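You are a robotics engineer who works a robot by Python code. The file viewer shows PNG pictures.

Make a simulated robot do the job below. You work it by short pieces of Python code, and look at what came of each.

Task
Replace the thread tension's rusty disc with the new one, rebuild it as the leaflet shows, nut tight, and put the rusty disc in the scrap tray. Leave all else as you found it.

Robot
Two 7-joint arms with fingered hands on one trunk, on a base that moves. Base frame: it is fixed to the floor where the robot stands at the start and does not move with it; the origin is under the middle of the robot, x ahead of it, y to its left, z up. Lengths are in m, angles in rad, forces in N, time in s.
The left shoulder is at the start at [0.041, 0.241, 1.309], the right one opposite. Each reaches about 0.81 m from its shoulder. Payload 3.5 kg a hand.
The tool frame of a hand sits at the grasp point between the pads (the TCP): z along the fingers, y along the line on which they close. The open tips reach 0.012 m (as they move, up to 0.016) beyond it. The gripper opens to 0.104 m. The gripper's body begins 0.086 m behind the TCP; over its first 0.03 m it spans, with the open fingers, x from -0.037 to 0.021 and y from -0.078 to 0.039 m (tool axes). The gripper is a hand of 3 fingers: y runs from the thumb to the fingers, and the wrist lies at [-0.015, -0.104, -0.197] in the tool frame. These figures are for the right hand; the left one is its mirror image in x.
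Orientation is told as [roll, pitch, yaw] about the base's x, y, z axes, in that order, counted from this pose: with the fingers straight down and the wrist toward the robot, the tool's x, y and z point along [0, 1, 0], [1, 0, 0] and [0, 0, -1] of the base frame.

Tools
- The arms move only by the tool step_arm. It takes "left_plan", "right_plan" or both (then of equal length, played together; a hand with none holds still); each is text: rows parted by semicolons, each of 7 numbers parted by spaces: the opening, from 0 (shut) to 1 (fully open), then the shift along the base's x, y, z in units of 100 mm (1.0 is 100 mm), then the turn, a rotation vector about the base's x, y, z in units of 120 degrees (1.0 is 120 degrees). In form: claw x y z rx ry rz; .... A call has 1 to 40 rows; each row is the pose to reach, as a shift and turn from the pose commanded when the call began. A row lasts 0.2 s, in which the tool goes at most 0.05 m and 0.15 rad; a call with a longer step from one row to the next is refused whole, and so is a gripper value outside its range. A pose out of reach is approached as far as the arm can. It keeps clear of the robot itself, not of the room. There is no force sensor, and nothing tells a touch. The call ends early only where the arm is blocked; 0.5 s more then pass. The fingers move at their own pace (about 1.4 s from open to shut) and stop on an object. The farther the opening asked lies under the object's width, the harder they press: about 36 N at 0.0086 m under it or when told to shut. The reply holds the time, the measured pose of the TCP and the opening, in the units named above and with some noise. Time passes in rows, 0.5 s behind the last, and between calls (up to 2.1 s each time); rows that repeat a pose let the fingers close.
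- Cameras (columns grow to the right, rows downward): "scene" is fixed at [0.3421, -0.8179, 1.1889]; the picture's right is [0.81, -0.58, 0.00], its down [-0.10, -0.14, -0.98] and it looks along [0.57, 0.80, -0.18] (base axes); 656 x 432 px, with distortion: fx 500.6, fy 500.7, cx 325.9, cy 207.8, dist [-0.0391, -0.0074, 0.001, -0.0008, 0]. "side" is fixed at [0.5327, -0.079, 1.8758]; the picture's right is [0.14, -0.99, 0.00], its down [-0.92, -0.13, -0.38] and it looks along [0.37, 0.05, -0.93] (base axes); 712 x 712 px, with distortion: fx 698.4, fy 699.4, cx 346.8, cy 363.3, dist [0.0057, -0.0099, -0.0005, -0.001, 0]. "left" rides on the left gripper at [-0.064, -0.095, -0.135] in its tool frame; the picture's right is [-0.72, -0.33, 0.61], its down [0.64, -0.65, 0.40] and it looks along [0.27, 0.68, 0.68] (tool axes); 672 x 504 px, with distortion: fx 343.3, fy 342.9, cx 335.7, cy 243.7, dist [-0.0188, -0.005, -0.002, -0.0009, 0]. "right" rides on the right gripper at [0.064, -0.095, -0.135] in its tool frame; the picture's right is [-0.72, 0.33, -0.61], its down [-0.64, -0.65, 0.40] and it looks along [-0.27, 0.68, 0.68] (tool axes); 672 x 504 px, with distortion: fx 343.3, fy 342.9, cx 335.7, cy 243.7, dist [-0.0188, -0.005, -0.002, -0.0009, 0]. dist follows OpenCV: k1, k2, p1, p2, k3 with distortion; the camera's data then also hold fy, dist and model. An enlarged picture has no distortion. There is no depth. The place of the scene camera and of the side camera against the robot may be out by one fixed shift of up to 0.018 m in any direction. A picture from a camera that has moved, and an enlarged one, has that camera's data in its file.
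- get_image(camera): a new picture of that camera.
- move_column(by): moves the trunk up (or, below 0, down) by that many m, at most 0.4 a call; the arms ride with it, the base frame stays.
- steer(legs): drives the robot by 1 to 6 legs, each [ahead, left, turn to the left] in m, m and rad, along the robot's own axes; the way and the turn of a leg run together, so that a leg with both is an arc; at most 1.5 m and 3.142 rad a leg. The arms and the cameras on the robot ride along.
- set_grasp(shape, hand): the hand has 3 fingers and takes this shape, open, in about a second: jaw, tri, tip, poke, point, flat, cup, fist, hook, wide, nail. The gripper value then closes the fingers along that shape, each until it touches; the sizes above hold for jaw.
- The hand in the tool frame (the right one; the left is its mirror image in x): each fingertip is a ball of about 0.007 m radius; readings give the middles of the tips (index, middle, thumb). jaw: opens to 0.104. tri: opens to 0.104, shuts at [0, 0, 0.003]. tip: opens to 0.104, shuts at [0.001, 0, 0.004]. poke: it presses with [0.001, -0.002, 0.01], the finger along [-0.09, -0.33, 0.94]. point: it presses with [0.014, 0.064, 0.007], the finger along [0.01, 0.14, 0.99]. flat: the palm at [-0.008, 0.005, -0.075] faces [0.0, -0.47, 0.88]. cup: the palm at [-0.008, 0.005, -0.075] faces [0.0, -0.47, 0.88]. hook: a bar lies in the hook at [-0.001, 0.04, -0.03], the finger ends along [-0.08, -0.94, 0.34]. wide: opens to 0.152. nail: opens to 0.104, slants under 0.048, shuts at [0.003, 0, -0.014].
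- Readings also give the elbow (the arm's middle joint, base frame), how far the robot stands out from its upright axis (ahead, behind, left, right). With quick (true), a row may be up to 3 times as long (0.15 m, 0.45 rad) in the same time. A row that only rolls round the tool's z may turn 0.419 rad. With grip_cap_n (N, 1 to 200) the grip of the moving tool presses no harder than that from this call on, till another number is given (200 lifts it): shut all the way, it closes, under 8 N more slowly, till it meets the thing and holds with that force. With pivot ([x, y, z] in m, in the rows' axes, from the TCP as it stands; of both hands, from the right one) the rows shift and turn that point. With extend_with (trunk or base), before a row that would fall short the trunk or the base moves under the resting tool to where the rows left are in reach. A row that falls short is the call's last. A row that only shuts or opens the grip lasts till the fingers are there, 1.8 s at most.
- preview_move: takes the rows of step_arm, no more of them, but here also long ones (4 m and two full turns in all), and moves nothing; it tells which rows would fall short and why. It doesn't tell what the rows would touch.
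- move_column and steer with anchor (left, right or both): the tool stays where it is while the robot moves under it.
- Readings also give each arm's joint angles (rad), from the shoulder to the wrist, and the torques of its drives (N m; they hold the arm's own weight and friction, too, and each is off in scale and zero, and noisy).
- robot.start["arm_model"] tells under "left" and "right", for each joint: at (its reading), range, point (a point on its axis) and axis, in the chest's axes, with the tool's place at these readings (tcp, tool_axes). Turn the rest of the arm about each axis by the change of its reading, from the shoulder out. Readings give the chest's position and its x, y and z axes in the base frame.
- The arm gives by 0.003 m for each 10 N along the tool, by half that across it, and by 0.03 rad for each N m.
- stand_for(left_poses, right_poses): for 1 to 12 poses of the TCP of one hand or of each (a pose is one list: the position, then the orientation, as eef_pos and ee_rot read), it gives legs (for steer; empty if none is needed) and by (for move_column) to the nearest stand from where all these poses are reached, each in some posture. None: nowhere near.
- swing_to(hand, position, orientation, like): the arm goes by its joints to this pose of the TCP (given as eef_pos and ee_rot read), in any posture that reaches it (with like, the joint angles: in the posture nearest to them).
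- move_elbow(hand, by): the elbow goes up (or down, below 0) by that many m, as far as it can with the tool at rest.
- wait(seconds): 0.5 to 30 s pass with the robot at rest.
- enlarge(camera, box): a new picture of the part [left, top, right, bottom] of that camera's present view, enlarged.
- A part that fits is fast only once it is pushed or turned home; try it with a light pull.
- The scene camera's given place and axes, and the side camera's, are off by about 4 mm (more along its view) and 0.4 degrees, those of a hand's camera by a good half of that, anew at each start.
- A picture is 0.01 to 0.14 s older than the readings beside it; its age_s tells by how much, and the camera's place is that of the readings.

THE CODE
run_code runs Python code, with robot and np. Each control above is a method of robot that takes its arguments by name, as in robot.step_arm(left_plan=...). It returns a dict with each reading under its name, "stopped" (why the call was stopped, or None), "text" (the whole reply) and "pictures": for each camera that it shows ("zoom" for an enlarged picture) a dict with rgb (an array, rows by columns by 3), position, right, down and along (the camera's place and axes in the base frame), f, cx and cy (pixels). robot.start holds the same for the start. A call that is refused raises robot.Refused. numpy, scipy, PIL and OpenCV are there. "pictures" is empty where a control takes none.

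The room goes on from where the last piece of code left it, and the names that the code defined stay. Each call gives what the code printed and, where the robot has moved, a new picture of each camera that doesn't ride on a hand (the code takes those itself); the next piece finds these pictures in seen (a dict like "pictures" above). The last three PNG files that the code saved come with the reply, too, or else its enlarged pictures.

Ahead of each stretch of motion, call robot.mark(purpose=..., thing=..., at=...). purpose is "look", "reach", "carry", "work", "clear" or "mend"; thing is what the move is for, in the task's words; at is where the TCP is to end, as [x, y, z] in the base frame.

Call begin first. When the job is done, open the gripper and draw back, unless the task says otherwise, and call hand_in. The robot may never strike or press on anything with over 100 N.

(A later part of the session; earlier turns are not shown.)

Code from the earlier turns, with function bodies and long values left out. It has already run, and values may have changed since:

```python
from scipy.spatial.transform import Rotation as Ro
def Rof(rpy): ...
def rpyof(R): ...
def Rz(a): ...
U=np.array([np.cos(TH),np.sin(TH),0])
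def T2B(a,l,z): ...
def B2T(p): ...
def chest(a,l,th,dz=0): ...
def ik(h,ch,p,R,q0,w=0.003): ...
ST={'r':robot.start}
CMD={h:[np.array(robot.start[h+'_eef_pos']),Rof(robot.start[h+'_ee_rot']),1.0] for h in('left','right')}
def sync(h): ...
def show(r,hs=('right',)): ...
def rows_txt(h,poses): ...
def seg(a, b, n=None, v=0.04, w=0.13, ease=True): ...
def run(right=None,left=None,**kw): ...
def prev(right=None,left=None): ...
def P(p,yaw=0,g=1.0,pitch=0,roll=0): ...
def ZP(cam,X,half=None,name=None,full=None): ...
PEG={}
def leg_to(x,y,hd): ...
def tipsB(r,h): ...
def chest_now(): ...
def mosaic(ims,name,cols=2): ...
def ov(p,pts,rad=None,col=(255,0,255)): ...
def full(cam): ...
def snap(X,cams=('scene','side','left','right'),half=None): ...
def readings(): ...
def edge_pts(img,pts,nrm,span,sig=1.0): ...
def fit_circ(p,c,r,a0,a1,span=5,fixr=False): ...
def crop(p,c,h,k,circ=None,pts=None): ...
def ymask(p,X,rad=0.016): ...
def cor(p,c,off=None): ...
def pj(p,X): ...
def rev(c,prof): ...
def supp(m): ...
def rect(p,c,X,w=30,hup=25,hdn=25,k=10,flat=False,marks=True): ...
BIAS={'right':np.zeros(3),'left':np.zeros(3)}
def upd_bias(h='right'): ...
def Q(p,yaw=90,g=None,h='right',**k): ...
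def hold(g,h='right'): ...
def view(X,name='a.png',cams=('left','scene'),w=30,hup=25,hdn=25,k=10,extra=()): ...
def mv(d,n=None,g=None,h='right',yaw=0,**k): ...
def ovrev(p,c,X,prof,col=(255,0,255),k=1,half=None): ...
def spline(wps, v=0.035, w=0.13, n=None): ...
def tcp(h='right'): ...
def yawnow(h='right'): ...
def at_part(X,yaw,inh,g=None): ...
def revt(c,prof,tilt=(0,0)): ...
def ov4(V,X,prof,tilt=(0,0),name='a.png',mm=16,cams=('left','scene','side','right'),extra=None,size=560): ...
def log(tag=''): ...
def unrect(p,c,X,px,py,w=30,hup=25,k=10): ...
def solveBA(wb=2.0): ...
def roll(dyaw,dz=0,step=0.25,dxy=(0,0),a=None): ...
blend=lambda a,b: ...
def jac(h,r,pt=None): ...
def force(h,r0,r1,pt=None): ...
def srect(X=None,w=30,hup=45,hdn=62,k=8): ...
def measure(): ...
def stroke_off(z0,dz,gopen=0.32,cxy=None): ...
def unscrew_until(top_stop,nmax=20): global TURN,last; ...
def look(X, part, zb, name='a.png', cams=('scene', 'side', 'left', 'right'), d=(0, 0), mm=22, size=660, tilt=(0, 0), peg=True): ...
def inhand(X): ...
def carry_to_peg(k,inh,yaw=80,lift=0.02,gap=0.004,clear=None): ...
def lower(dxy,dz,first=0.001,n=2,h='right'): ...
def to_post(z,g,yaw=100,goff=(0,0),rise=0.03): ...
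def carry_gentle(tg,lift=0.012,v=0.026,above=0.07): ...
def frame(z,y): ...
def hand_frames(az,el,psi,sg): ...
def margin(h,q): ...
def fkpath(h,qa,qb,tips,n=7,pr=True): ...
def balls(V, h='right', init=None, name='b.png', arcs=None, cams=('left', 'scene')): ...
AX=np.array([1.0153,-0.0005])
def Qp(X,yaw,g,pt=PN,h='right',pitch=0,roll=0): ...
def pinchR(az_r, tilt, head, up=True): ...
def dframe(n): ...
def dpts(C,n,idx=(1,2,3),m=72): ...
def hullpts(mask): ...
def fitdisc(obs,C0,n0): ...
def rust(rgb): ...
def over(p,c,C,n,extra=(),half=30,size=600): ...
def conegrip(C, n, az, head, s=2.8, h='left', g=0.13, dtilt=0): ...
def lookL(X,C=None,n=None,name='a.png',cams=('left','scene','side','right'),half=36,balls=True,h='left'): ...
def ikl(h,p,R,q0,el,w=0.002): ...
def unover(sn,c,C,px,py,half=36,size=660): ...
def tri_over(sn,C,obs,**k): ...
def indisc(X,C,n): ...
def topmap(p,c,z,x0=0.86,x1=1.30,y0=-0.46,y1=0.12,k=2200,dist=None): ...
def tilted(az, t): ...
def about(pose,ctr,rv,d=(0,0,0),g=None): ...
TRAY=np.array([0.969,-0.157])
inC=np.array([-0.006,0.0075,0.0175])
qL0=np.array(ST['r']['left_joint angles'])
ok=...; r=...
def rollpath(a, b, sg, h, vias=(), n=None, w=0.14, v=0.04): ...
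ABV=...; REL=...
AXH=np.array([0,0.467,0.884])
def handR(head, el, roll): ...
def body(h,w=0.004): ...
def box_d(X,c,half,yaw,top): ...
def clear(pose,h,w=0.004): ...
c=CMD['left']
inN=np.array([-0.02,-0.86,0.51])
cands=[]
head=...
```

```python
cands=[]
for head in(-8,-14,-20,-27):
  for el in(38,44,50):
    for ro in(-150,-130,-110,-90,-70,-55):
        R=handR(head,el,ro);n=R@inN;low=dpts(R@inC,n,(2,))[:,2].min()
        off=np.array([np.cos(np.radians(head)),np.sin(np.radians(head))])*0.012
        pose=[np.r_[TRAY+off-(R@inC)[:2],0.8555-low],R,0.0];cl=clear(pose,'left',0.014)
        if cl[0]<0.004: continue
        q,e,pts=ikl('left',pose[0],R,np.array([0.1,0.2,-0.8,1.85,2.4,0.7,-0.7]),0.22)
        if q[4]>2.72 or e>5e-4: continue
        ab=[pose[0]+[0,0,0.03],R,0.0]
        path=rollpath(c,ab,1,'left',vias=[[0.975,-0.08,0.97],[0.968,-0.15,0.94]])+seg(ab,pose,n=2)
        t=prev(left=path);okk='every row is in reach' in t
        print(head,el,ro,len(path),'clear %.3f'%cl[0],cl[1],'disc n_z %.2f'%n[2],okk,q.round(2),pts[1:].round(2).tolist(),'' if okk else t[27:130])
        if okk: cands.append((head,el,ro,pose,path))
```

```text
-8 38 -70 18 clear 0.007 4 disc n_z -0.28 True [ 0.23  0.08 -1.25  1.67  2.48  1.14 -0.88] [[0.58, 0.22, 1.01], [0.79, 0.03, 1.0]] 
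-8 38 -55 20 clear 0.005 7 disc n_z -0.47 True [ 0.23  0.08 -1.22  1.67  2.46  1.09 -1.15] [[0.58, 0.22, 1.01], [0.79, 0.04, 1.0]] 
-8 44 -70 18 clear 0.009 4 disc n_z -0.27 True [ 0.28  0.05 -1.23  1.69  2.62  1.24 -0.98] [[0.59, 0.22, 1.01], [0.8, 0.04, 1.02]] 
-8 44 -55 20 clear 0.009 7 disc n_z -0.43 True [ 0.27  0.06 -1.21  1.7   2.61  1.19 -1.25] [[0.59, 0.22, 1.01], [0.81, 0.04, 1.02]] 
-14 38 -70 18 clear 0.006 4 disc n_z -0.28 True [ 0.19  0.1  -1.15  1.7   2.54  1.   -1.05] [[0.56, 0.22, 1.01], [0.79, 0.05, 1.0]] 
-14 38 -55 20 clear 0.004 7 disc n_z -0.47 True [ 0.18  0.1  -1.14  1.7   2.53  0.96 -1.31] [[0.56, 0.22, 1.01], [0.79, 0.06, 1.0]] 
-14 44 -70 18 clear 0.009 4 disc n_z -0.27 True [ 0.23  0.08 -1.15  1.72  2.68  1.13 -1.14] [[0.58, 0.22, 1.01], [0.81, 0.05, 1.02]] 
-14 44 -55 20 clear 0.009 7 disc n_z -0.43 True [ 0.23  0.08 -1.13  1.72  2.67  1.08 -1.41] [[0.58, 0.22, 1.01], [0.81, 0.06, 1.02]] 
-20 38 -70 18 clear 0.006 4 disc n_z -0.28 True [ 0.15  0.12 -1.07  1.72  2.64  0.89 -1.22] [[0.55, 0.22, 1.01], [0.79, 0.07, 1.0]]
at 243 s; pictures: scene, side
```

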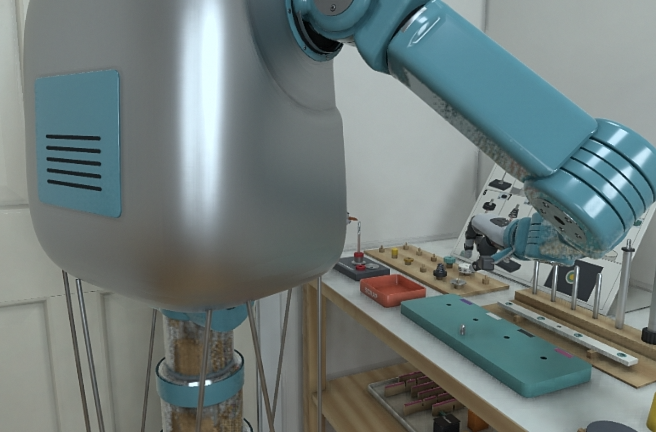

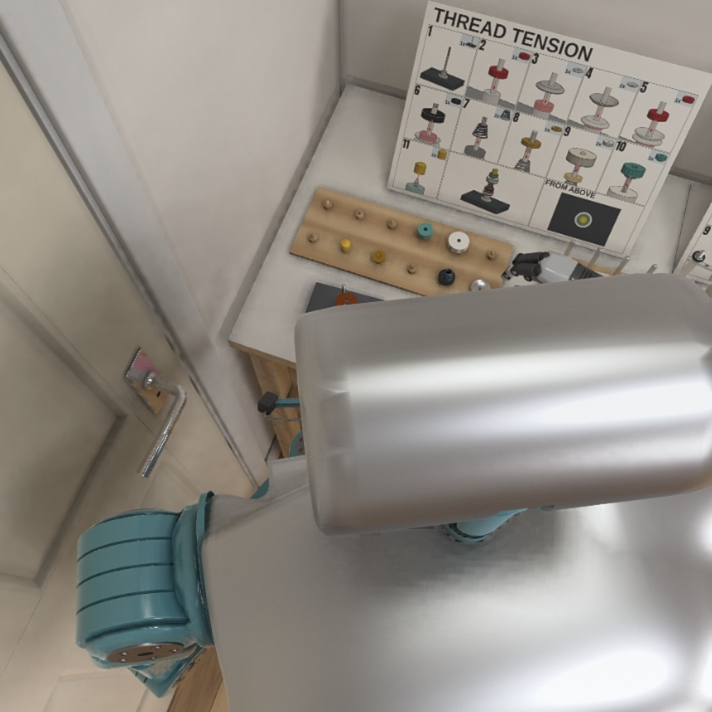

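```python
head,el,ro,REL,path=[x for x in cands if x[:3]==(-8,44,-55)][0]
print(min(clear(p,'left')[0] for p in path[:-2]))
robot.mark(purpose="carry",thing="rusty disc",at=REL[0].round(4).tolist())
def elb(): return B2T(ST['r']['left_elbow'])
r=run(left=path[:8]);show(r,('left',))
if elb()[1]<0.245 and not r['stopped']:
    r=run(left=path[8:-2]);show(r,('left',))
X=tcp('left')+Rof(r['left_ee_rot'])@inC
sn=lookL(X-[0,0,0.012],None,None,balls=False,half=60,cams=('left','scene'))
```

```text
0.03489189831646813
t 245.4 stopped None
left pos [0.9708, -0.088, 0.965] cmd [ 0.973  -0.0867  0.9652] rot [-1.398, 0.691, 1.188] w 0.0001 
  tips [[-0.0021, 0.0037, 0.0042], [0.0087, -0.003, -0.0533], [-0.0016, -0.0063, 0.0029]] 
  q [0.194, 0.218, -1.178, 1.948, 2.468, 1.187, -0.007] tq [4.82, -3.97, 0.68, 4.49, -0.59, -0.3, -0.15] elbowT [0.548 0.25  1.012]
at 245 s; pictures: scene, side, a.png
```

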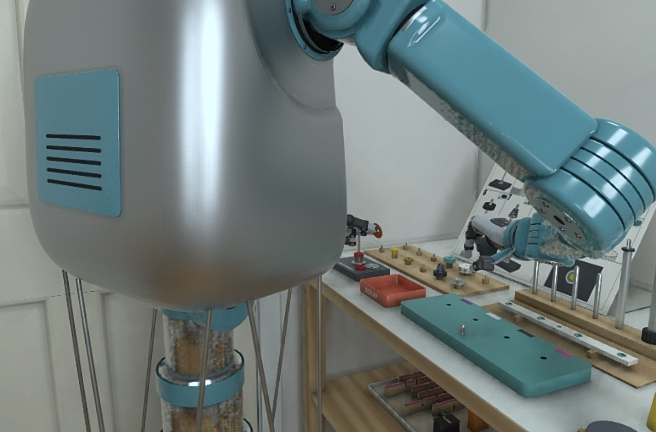

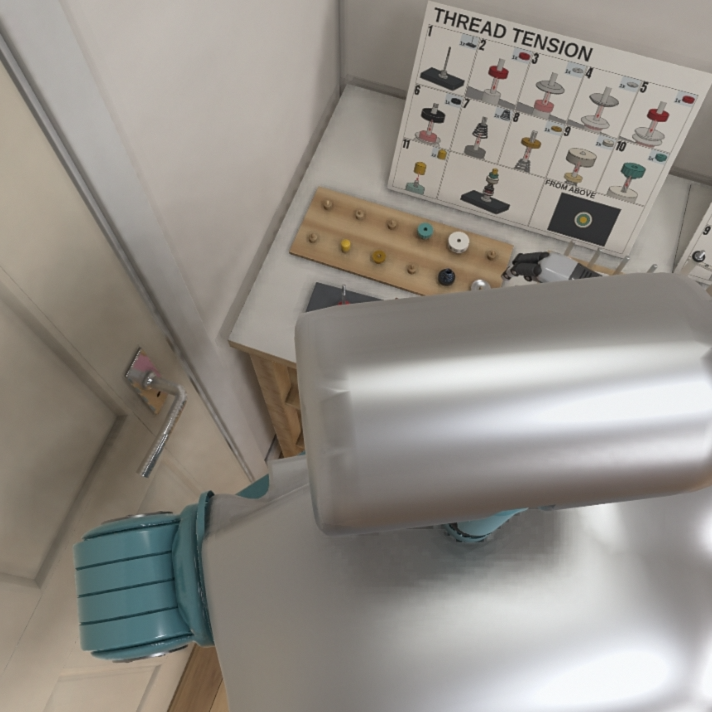

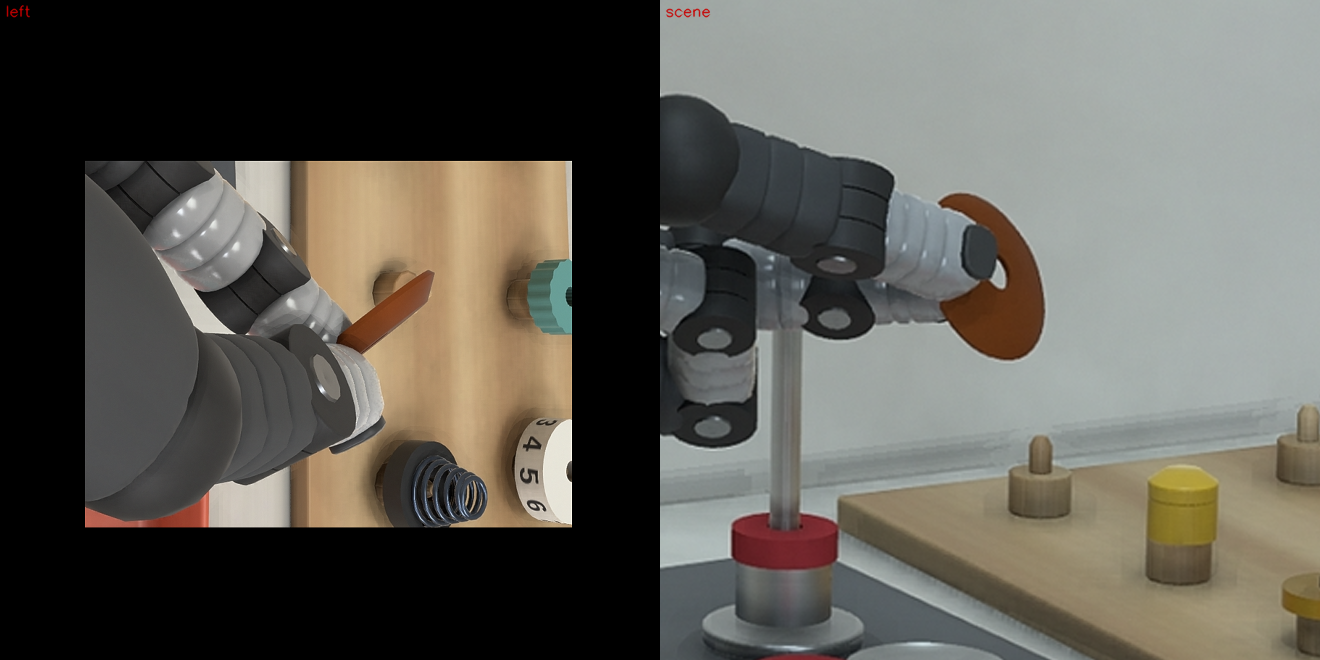

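```python
ab=path[-3];qL0=np.array(ST['r']['left_joint angles'])
qp,e,pts=ikl('left',ab[0],ab[1],qL0,0.225);o=fkpath('left',qL0,qp,[inC],n=5)
try:
    r=robot.swing_to(hand='left',position=ab[0].tolist(),orientation=rpyof(ab[1]).tolist(),like=qp.tolist());ST['r']=r;CMD['left']=[ab[0].copy(),ab[1].copy(),0.0];done=True
except robot.Refused as ex:
    print('refused',ex);done=False
    r=run(left=path[8:13]);show(r,('left',))
    if elb()[1]<0.252 and not r['stopped']: r=run(left=path[13:-2]);done=True
show(r,('left',));print(done)
X=tcp('left')+Rof(r['left_ee_rot'])@inC
sn=lookL(X-[0,0,0.012],None,None,balls=False,half=60,cams=('left','scene'))
```

```text
0.0 elb [0.548 0.251 1.012] wr [0.763 0.075 1.046] cam [0.846 0.11  1.092] tips [0.989 0.11  0.962]
0.25 elb [0.562 0.245 1.012] wr [0.774 0.067 1.047] cam [0.866 0.077 1.089] tips [0.995 0.088 0.947]
0.5 elb [0.575 0.239 1.013] wr [0.785 0.058 1.049] cam [0.88  0.043 1.081] tips [0.997 0.068 0.93 ]
0.75 elb [0.588 0.233 1.015] wr [0.796 0.049 1.052] cam [0.888 0.011 1.068] tips [0.996 0.051 0.914]
1.0 elb [0.601 0.227 1.017] wr [0.807 0.041 1.055] cam [ 0.89  -0.017  1.052] tips [0.993 0.038 0.899]
t 247.4 stopped None
left pos [0.9662, -0.1536, 0.9092] cmd [ 0.9652 -0.1517  0.909 ] rot [-0.634, -0.04, 0.666] w 0.0001 
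  tips [[-0.001, 0.0048, 0.0039], [0.0083, -0.0024, -0.0542], [0.0, -0.0068, 0.0032]] 
  q [0.297, 0.061, -1.215, 1.791, 2.649, 1.279, -1.3] tq [6.07, -4.7, 0.74, 4.51, -0.49, -0.51, -0.02] elbowT [0.598 0.224 1.014]
True
at 247 s; pictures: scene, side, a.png
```

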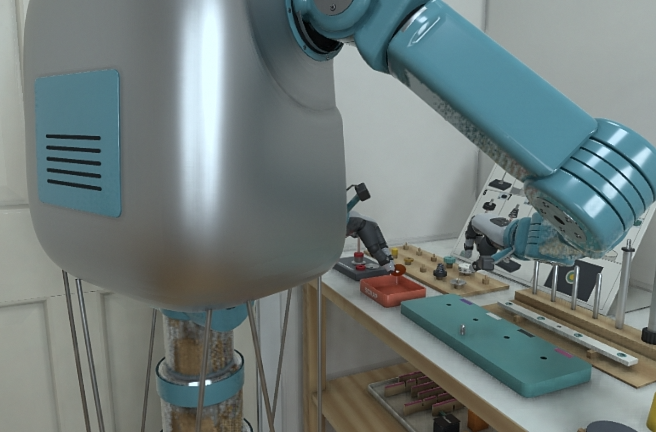

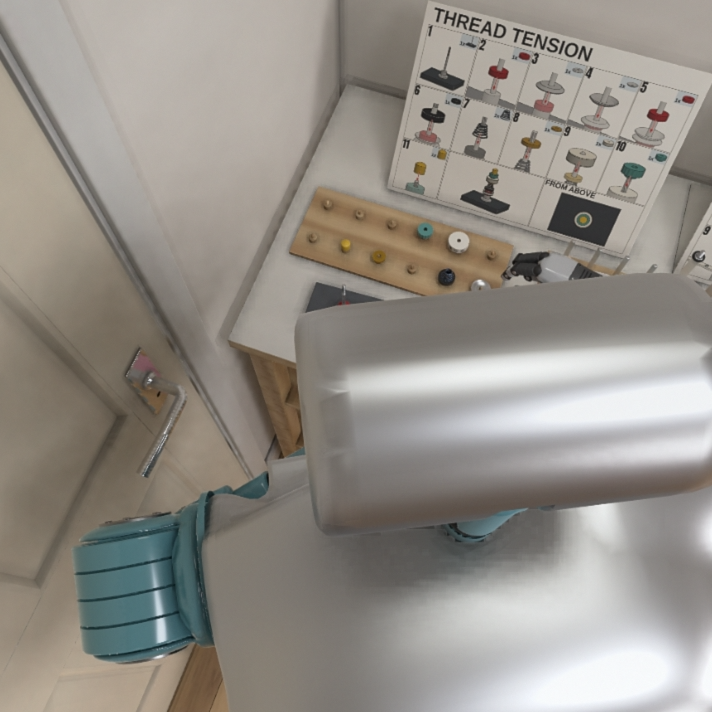

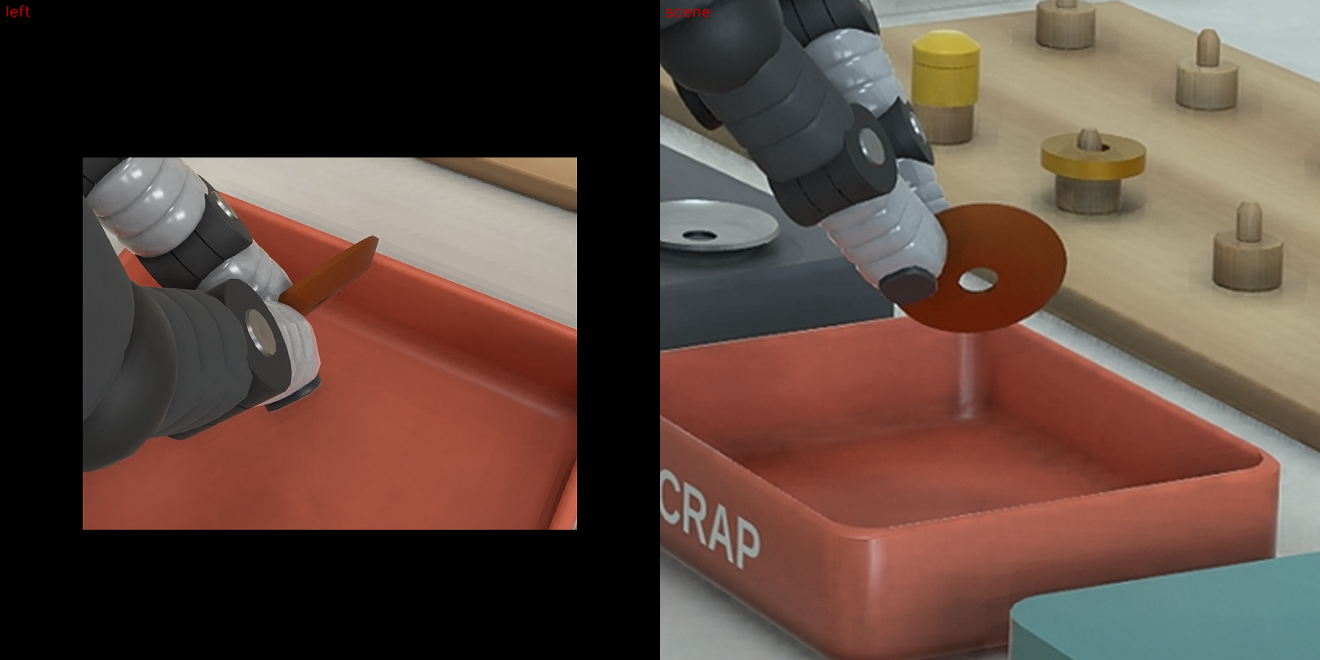

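```python
a=seg(CMD['left'],REL,n=3)
r=run(left=a);assert not r['stopped']
robot.mark(purpose="clear",thing="rusty disc",at=(REL[0]+[-0.012,0.006,0.055]).round(4).tolist())
a=hold(0.22,'left');a+=[a[0]]
a+=seg(a[-1],[a[-1][0]+[-0.012,0.006,0.055],a[-1][1],0.22],n=3)
r=run(left=a);show(r,('left',))
sn=lookL(np.r_[TRAY,0.86],None,None,balls=False,half=60,cams=('left','scene'))
sn2=look(PEG['n6'][:2],'brass',0.865,name='b.png',mm=30)
```

```text
t 250.9 stopped None
left pos [0.9532, -0.1441, 0.9322] cmd [ 0.9532 -0.1457  0.934 ] rot [-0.635, -0.038, 0.672] w 0.0212 
  tips [[0.0001, 0.0184, 0.0047], [0.0091, -0.0038, -0.046], [-0.0006, -0.0202, 0.0024]] 
  q [0.279, 0.084, -1.204, 1.911, 2.66, 1.356, -1.353] tq [5.33, -5.49, 0.64, 3.88, -0.6, -0.43, -0.05] elbowT [0.589 0.225 1.012]
at 251 s; pictures: scene, side, a.png, b.png
```

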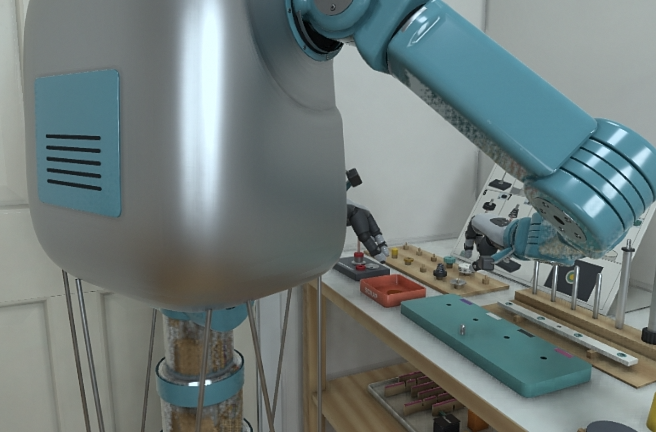

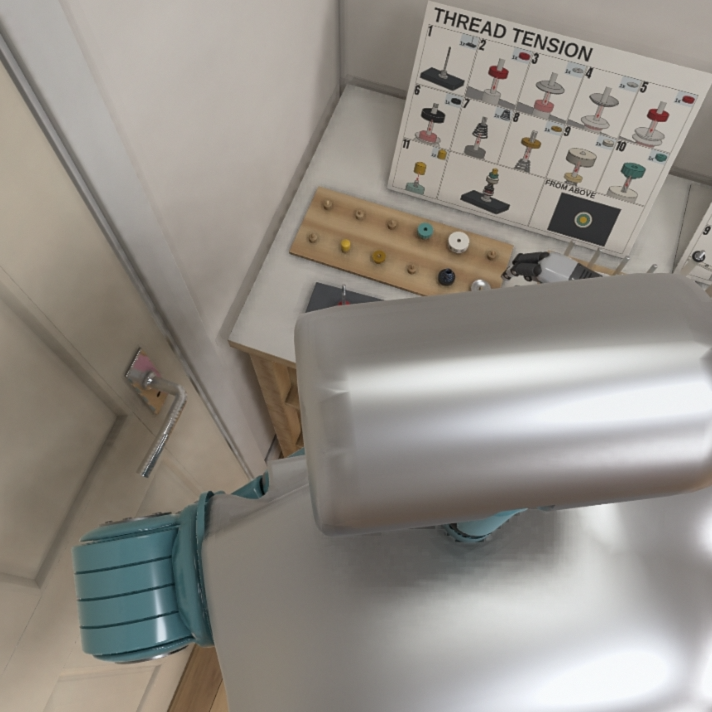

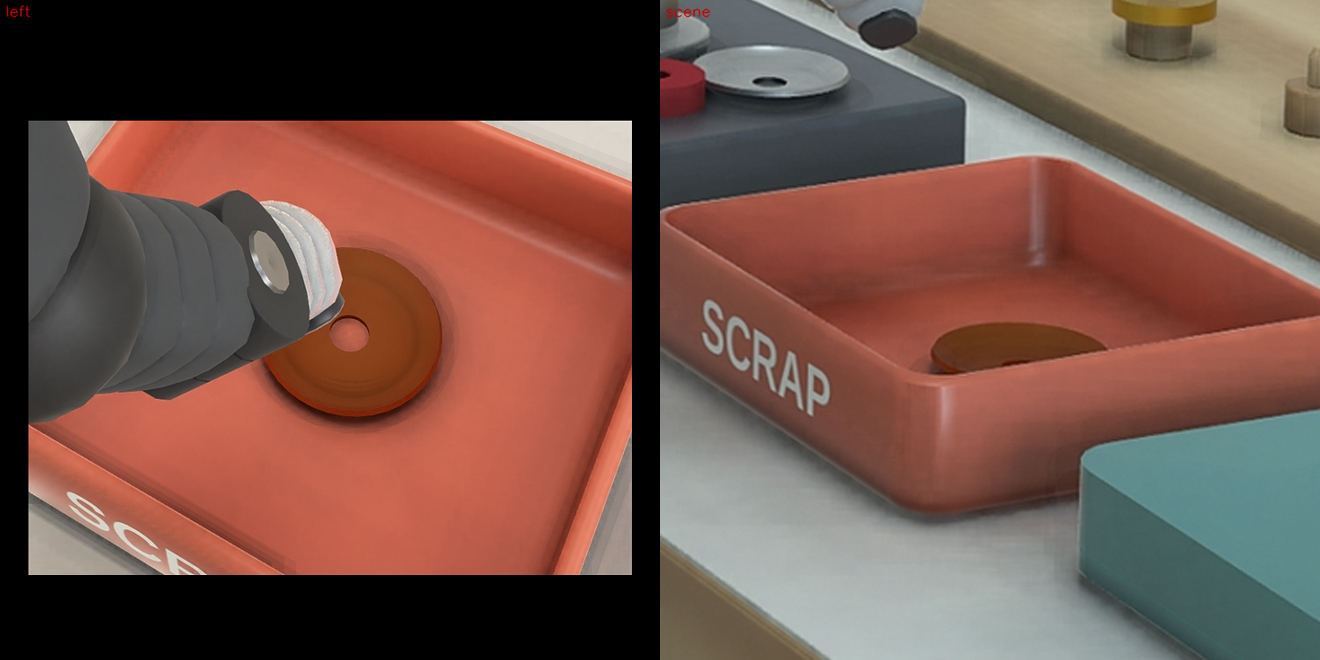

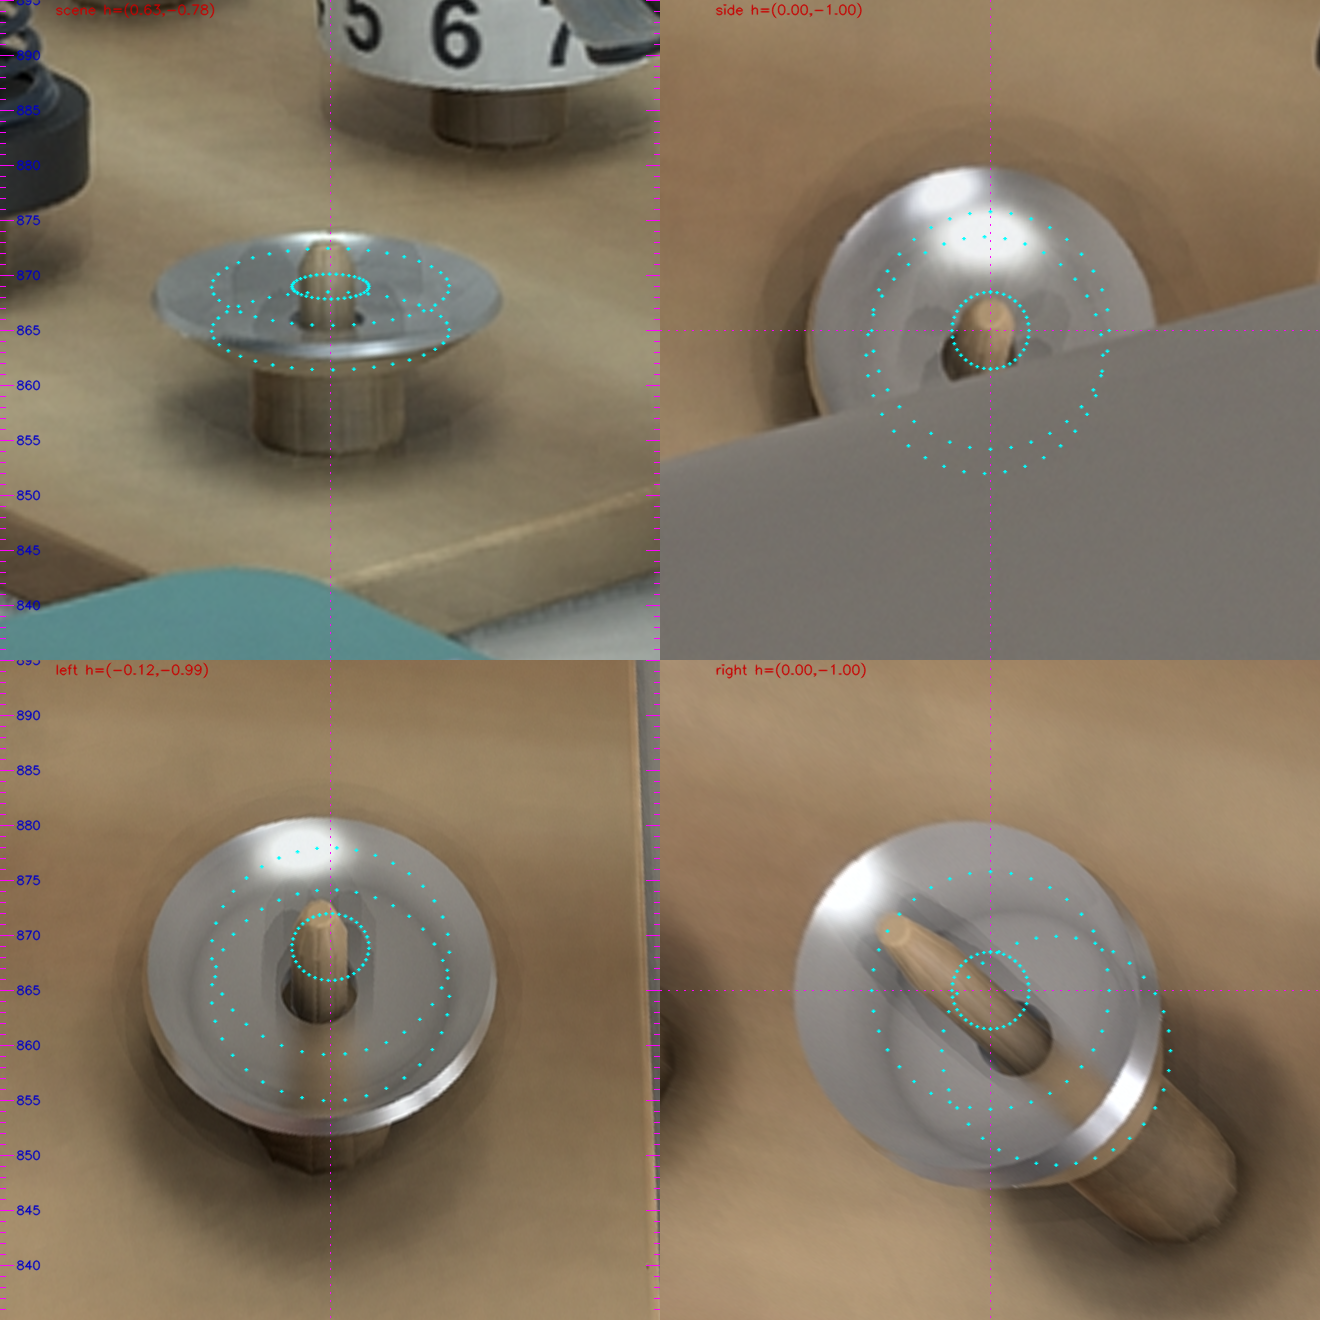

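```python
N6=np.array([1.0905,-0.2126,0.8646]);HD=65
er=np.array([np.cos(np.radians(HD+180)),np.sin(np.radians(HD+180)),0]);et=np.cross([0,0,1.],er)
Rp=Rof(np.radians([0,-41.5,HD]));print(Rp[:,1].round(3),Rp[:,2].round(3))
PTR=np.array([0.0014,-0.0006,0.0038])
XC=N6+er*0.0105+[0,0,0.0105]
Gp=[XC-Rp@PTR+BIAS['right'],Rp,0.173]
st=[Gp[0]+er*0.005+[0,0,0.0025],Rp,0.173]
robot.mark(purpose="reach",thing="new disc",at=(XC-Rp@PTR).round(4).tolist())
path=spline([CMD['right'],[st[0]+er*0.004+[0,0,0.018],Rp,0.173],st],n=6)
for x in path: x[2]=0.173
r=run(right=path);log('pre')
CN=N6+[0,0,0.00075];nN=np.array([0,0,-1.])
sn=lookL(XC,CN,nN,half=34,h='right')
def loc(X): v=(X-N6)*1000;return np.round([v@er,v@et,v[2]],1)
print([loc(t) for t in sn['t']])
```

```text
[0.317 0.679 0.663] [ 0.28   0.601 -0.749]
pre t=252.6 pos [1.0851, -0.2295, 0.8801] yaw 64.8 meas-cmd [-0.2 -1.2 -1.5] rot [ 1. -3. -5.] w 18.4 tips [[-0.2, 15.0, 4.2], [-8.7, -2.7, -47.1], [0.9, -16.0, 2.7]] tq [5.43, 7.28, 3.04, 4.03, 0.39, 0.11, 0.03]
[array([ 3.6,  2.5, 22.3]), array([50.9, 10.7, 48.9]), array([27.8,  1.3,  2.9])]
at 253 s; pictures: scene, side, a.png
```

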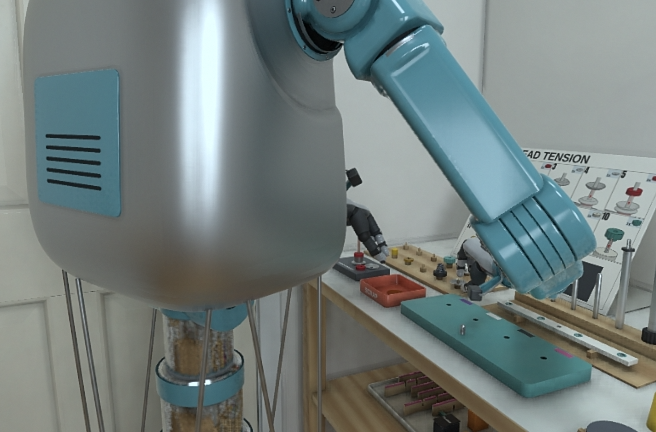

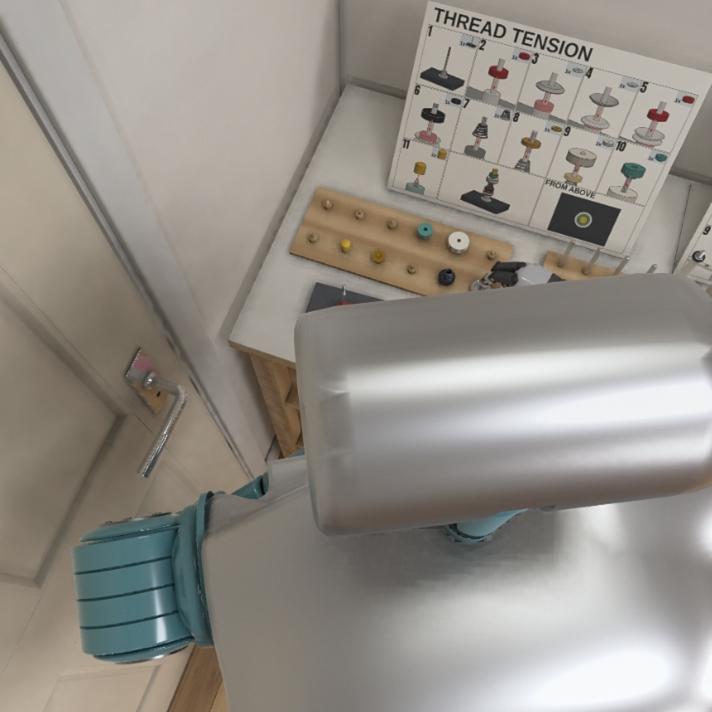

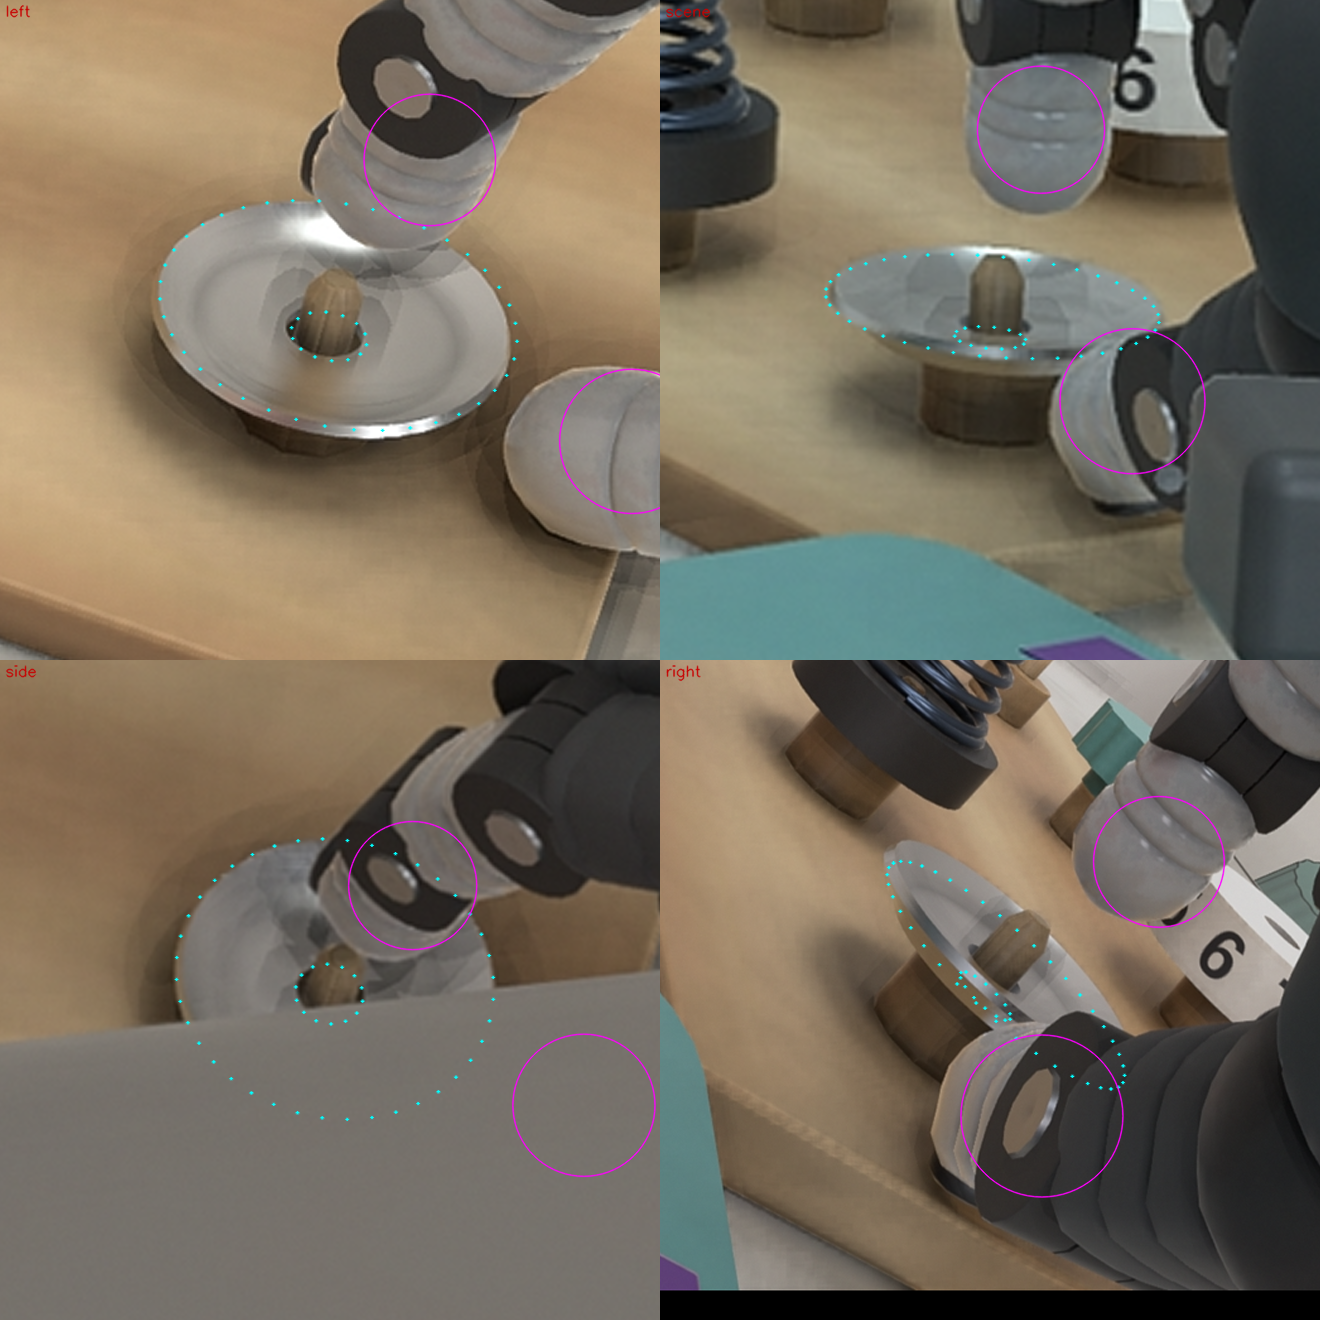

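```python
Ti,e1=tri_over(sn,CN,{'scene':(1038,149),'left':(383,180),'right':(1140,855),'side':(385,895)},half=34)
Tt,e2=tri_over(sn,CN,{'scene':(1124,420),'left':(580,453),'right':(1014,1117)},half=34)
Pt,e3=tri_over(sn,CN,{'scene':(997,257),'left':(337,277),'right':(1040,921)},half=34)
RR=Rof(ST['r']['right_ee_rot'])
for T,e in((Ti,e1),(Tt,e2),(Pt,e3)): print(loc(T),e,'tool',(RR.T@(T-tcp())*1000).round(1))
mosaic([over(sn[c],c,CN,nN,[(Ti,.0065),(Tt,.0073),(Pt,0.001)],34,660) for c in('left','scene','side','right')],'a.png',2)
```

```text
[ 1.4  1.8 20. ] [1.5 1.3 1.2 0.4] tool [ 0.6 15.2  7.4]
[24.3  1.4 -0.3] [0.9 0.7 0.5] tool [  0.8 -15.5   7.4]
[-0.1 -0.6  8.6] [1.  0.7 0.8] tool [ 3.   8.7 16.9]
at 253 s; pictures: a.png
```

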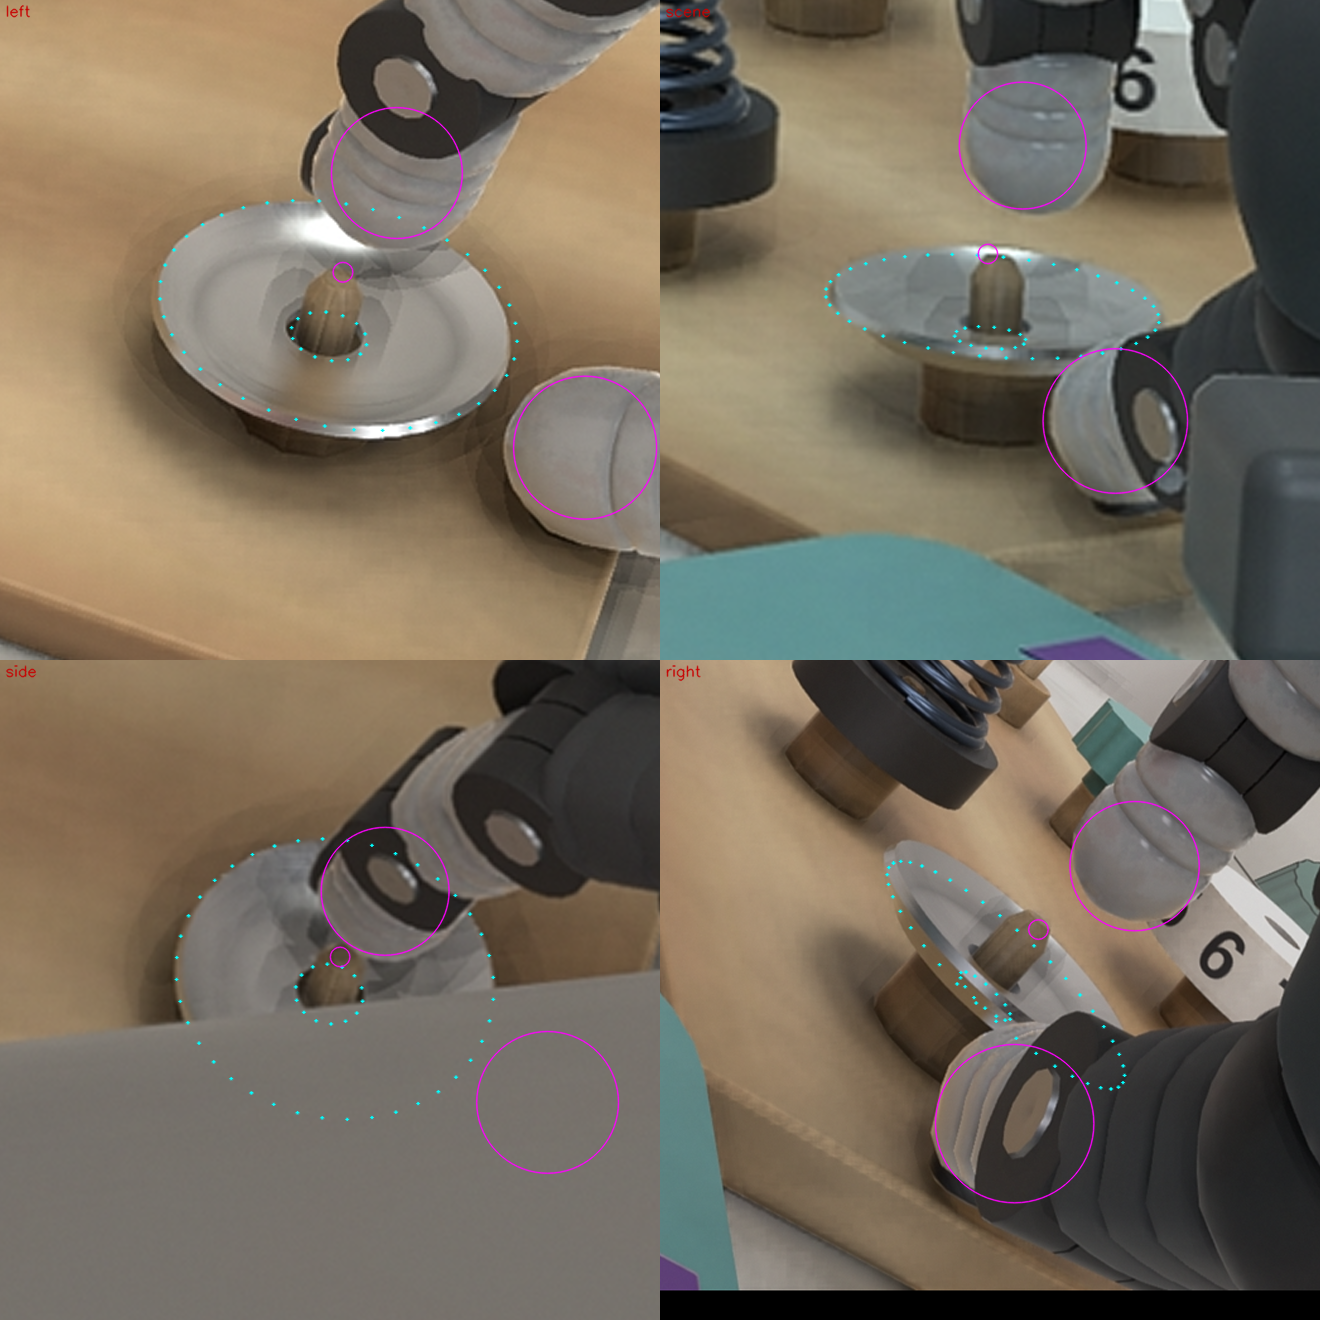

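```python
r=run(right=mv(-er*0.0024+[0,0,0.0003],n=2));log('in')
sn=lookL(XC,CN,nN,half=34,h='right',balls=False)
d=-er*0.0024+[0,0,0.0003]
mosaic([over(sn[c],c,CN,nN,[(Ti+d,.0065),(Tt+d,.0073),(Pt,0.001)],34,660) for c in('left','scene','side','right')],'a.png',2)
```

```text
in t=253.4 pos [1.0856, -0.2286, 0.8798] yaw 64.8 meas-cmd [-0.8 -2.5 -2.1] rot [ 1. -3. -5.] w 17.7 tips [[-0.2, 15.0, 4.2], [-8.7, -2.7, -47.1], [-0.1, -16.6, 3.0]] tq [6.21, 7.04, 2.68, 3.93, 0.33, 0.17, 0.03]
at 253 s; pictures: scene, side, a.png
```

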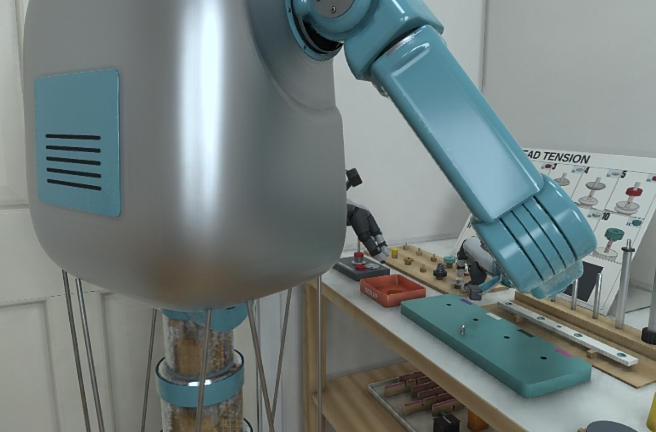

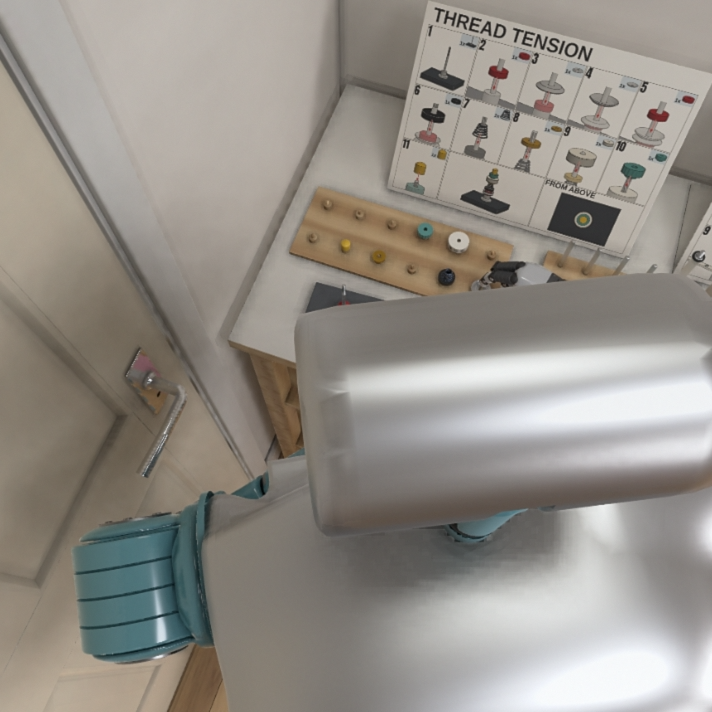

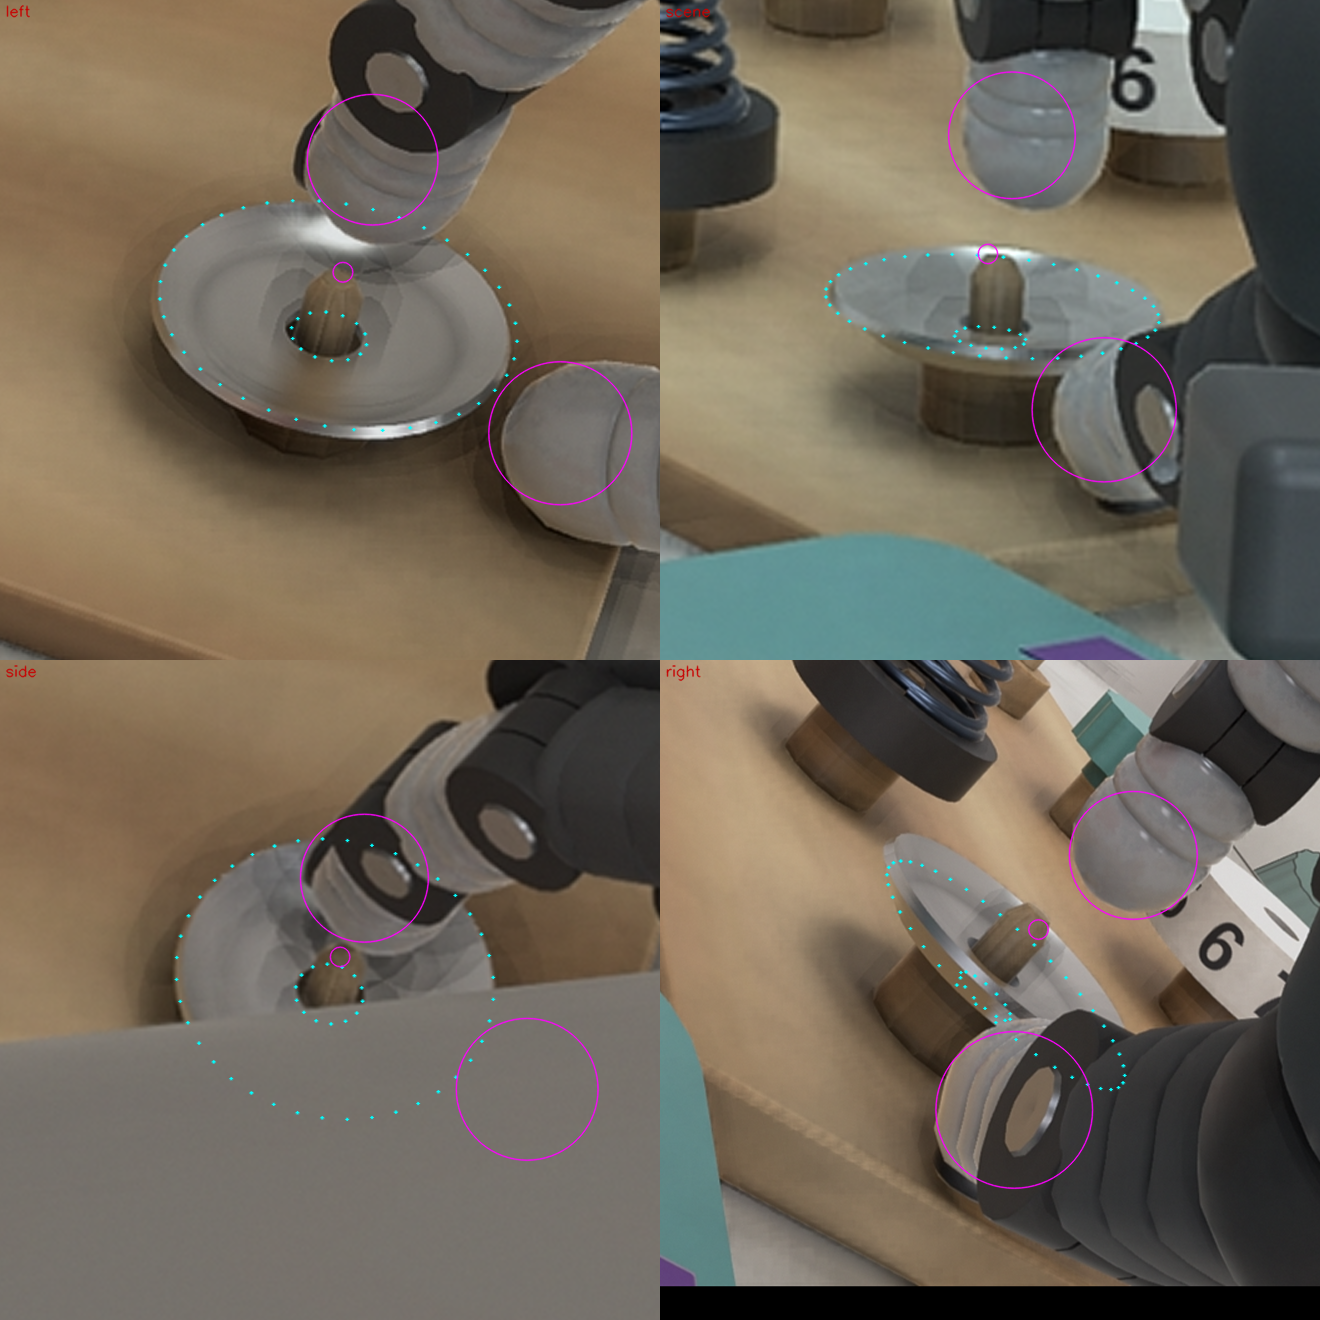

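```python
r=run(right=mv(-er*0.0007+[0,0,0.0009],n=1));log('in')
sn=lookL(XC,CN,nN,half=34,h='right',balls=False)
mosaic([over(sn[c],c,CN,nN,[(Ti+d,.0065),(Tt+d,.0073),(Pt,0.001)],34,660) for c in('left','scene','side','right')],'a.png',2)
```

```text
in t=254.0 pos [1.0854, -0.2264, 0.8817] yaw 64.8 meas-cmd [-1.3 -0.9 -1.1] rot [-3. -1. -5.] w 18.6 tips [[-0.2, 15.0, 4.2], [-8.7, -2.7, -47.1], [-1.3, -16.4, 3.8]] tq [6.43, 6.35, 3.13, 3.69, 0.4, -0.1, 0.02]
at 254 s; pictures: scene, side, a.png
```

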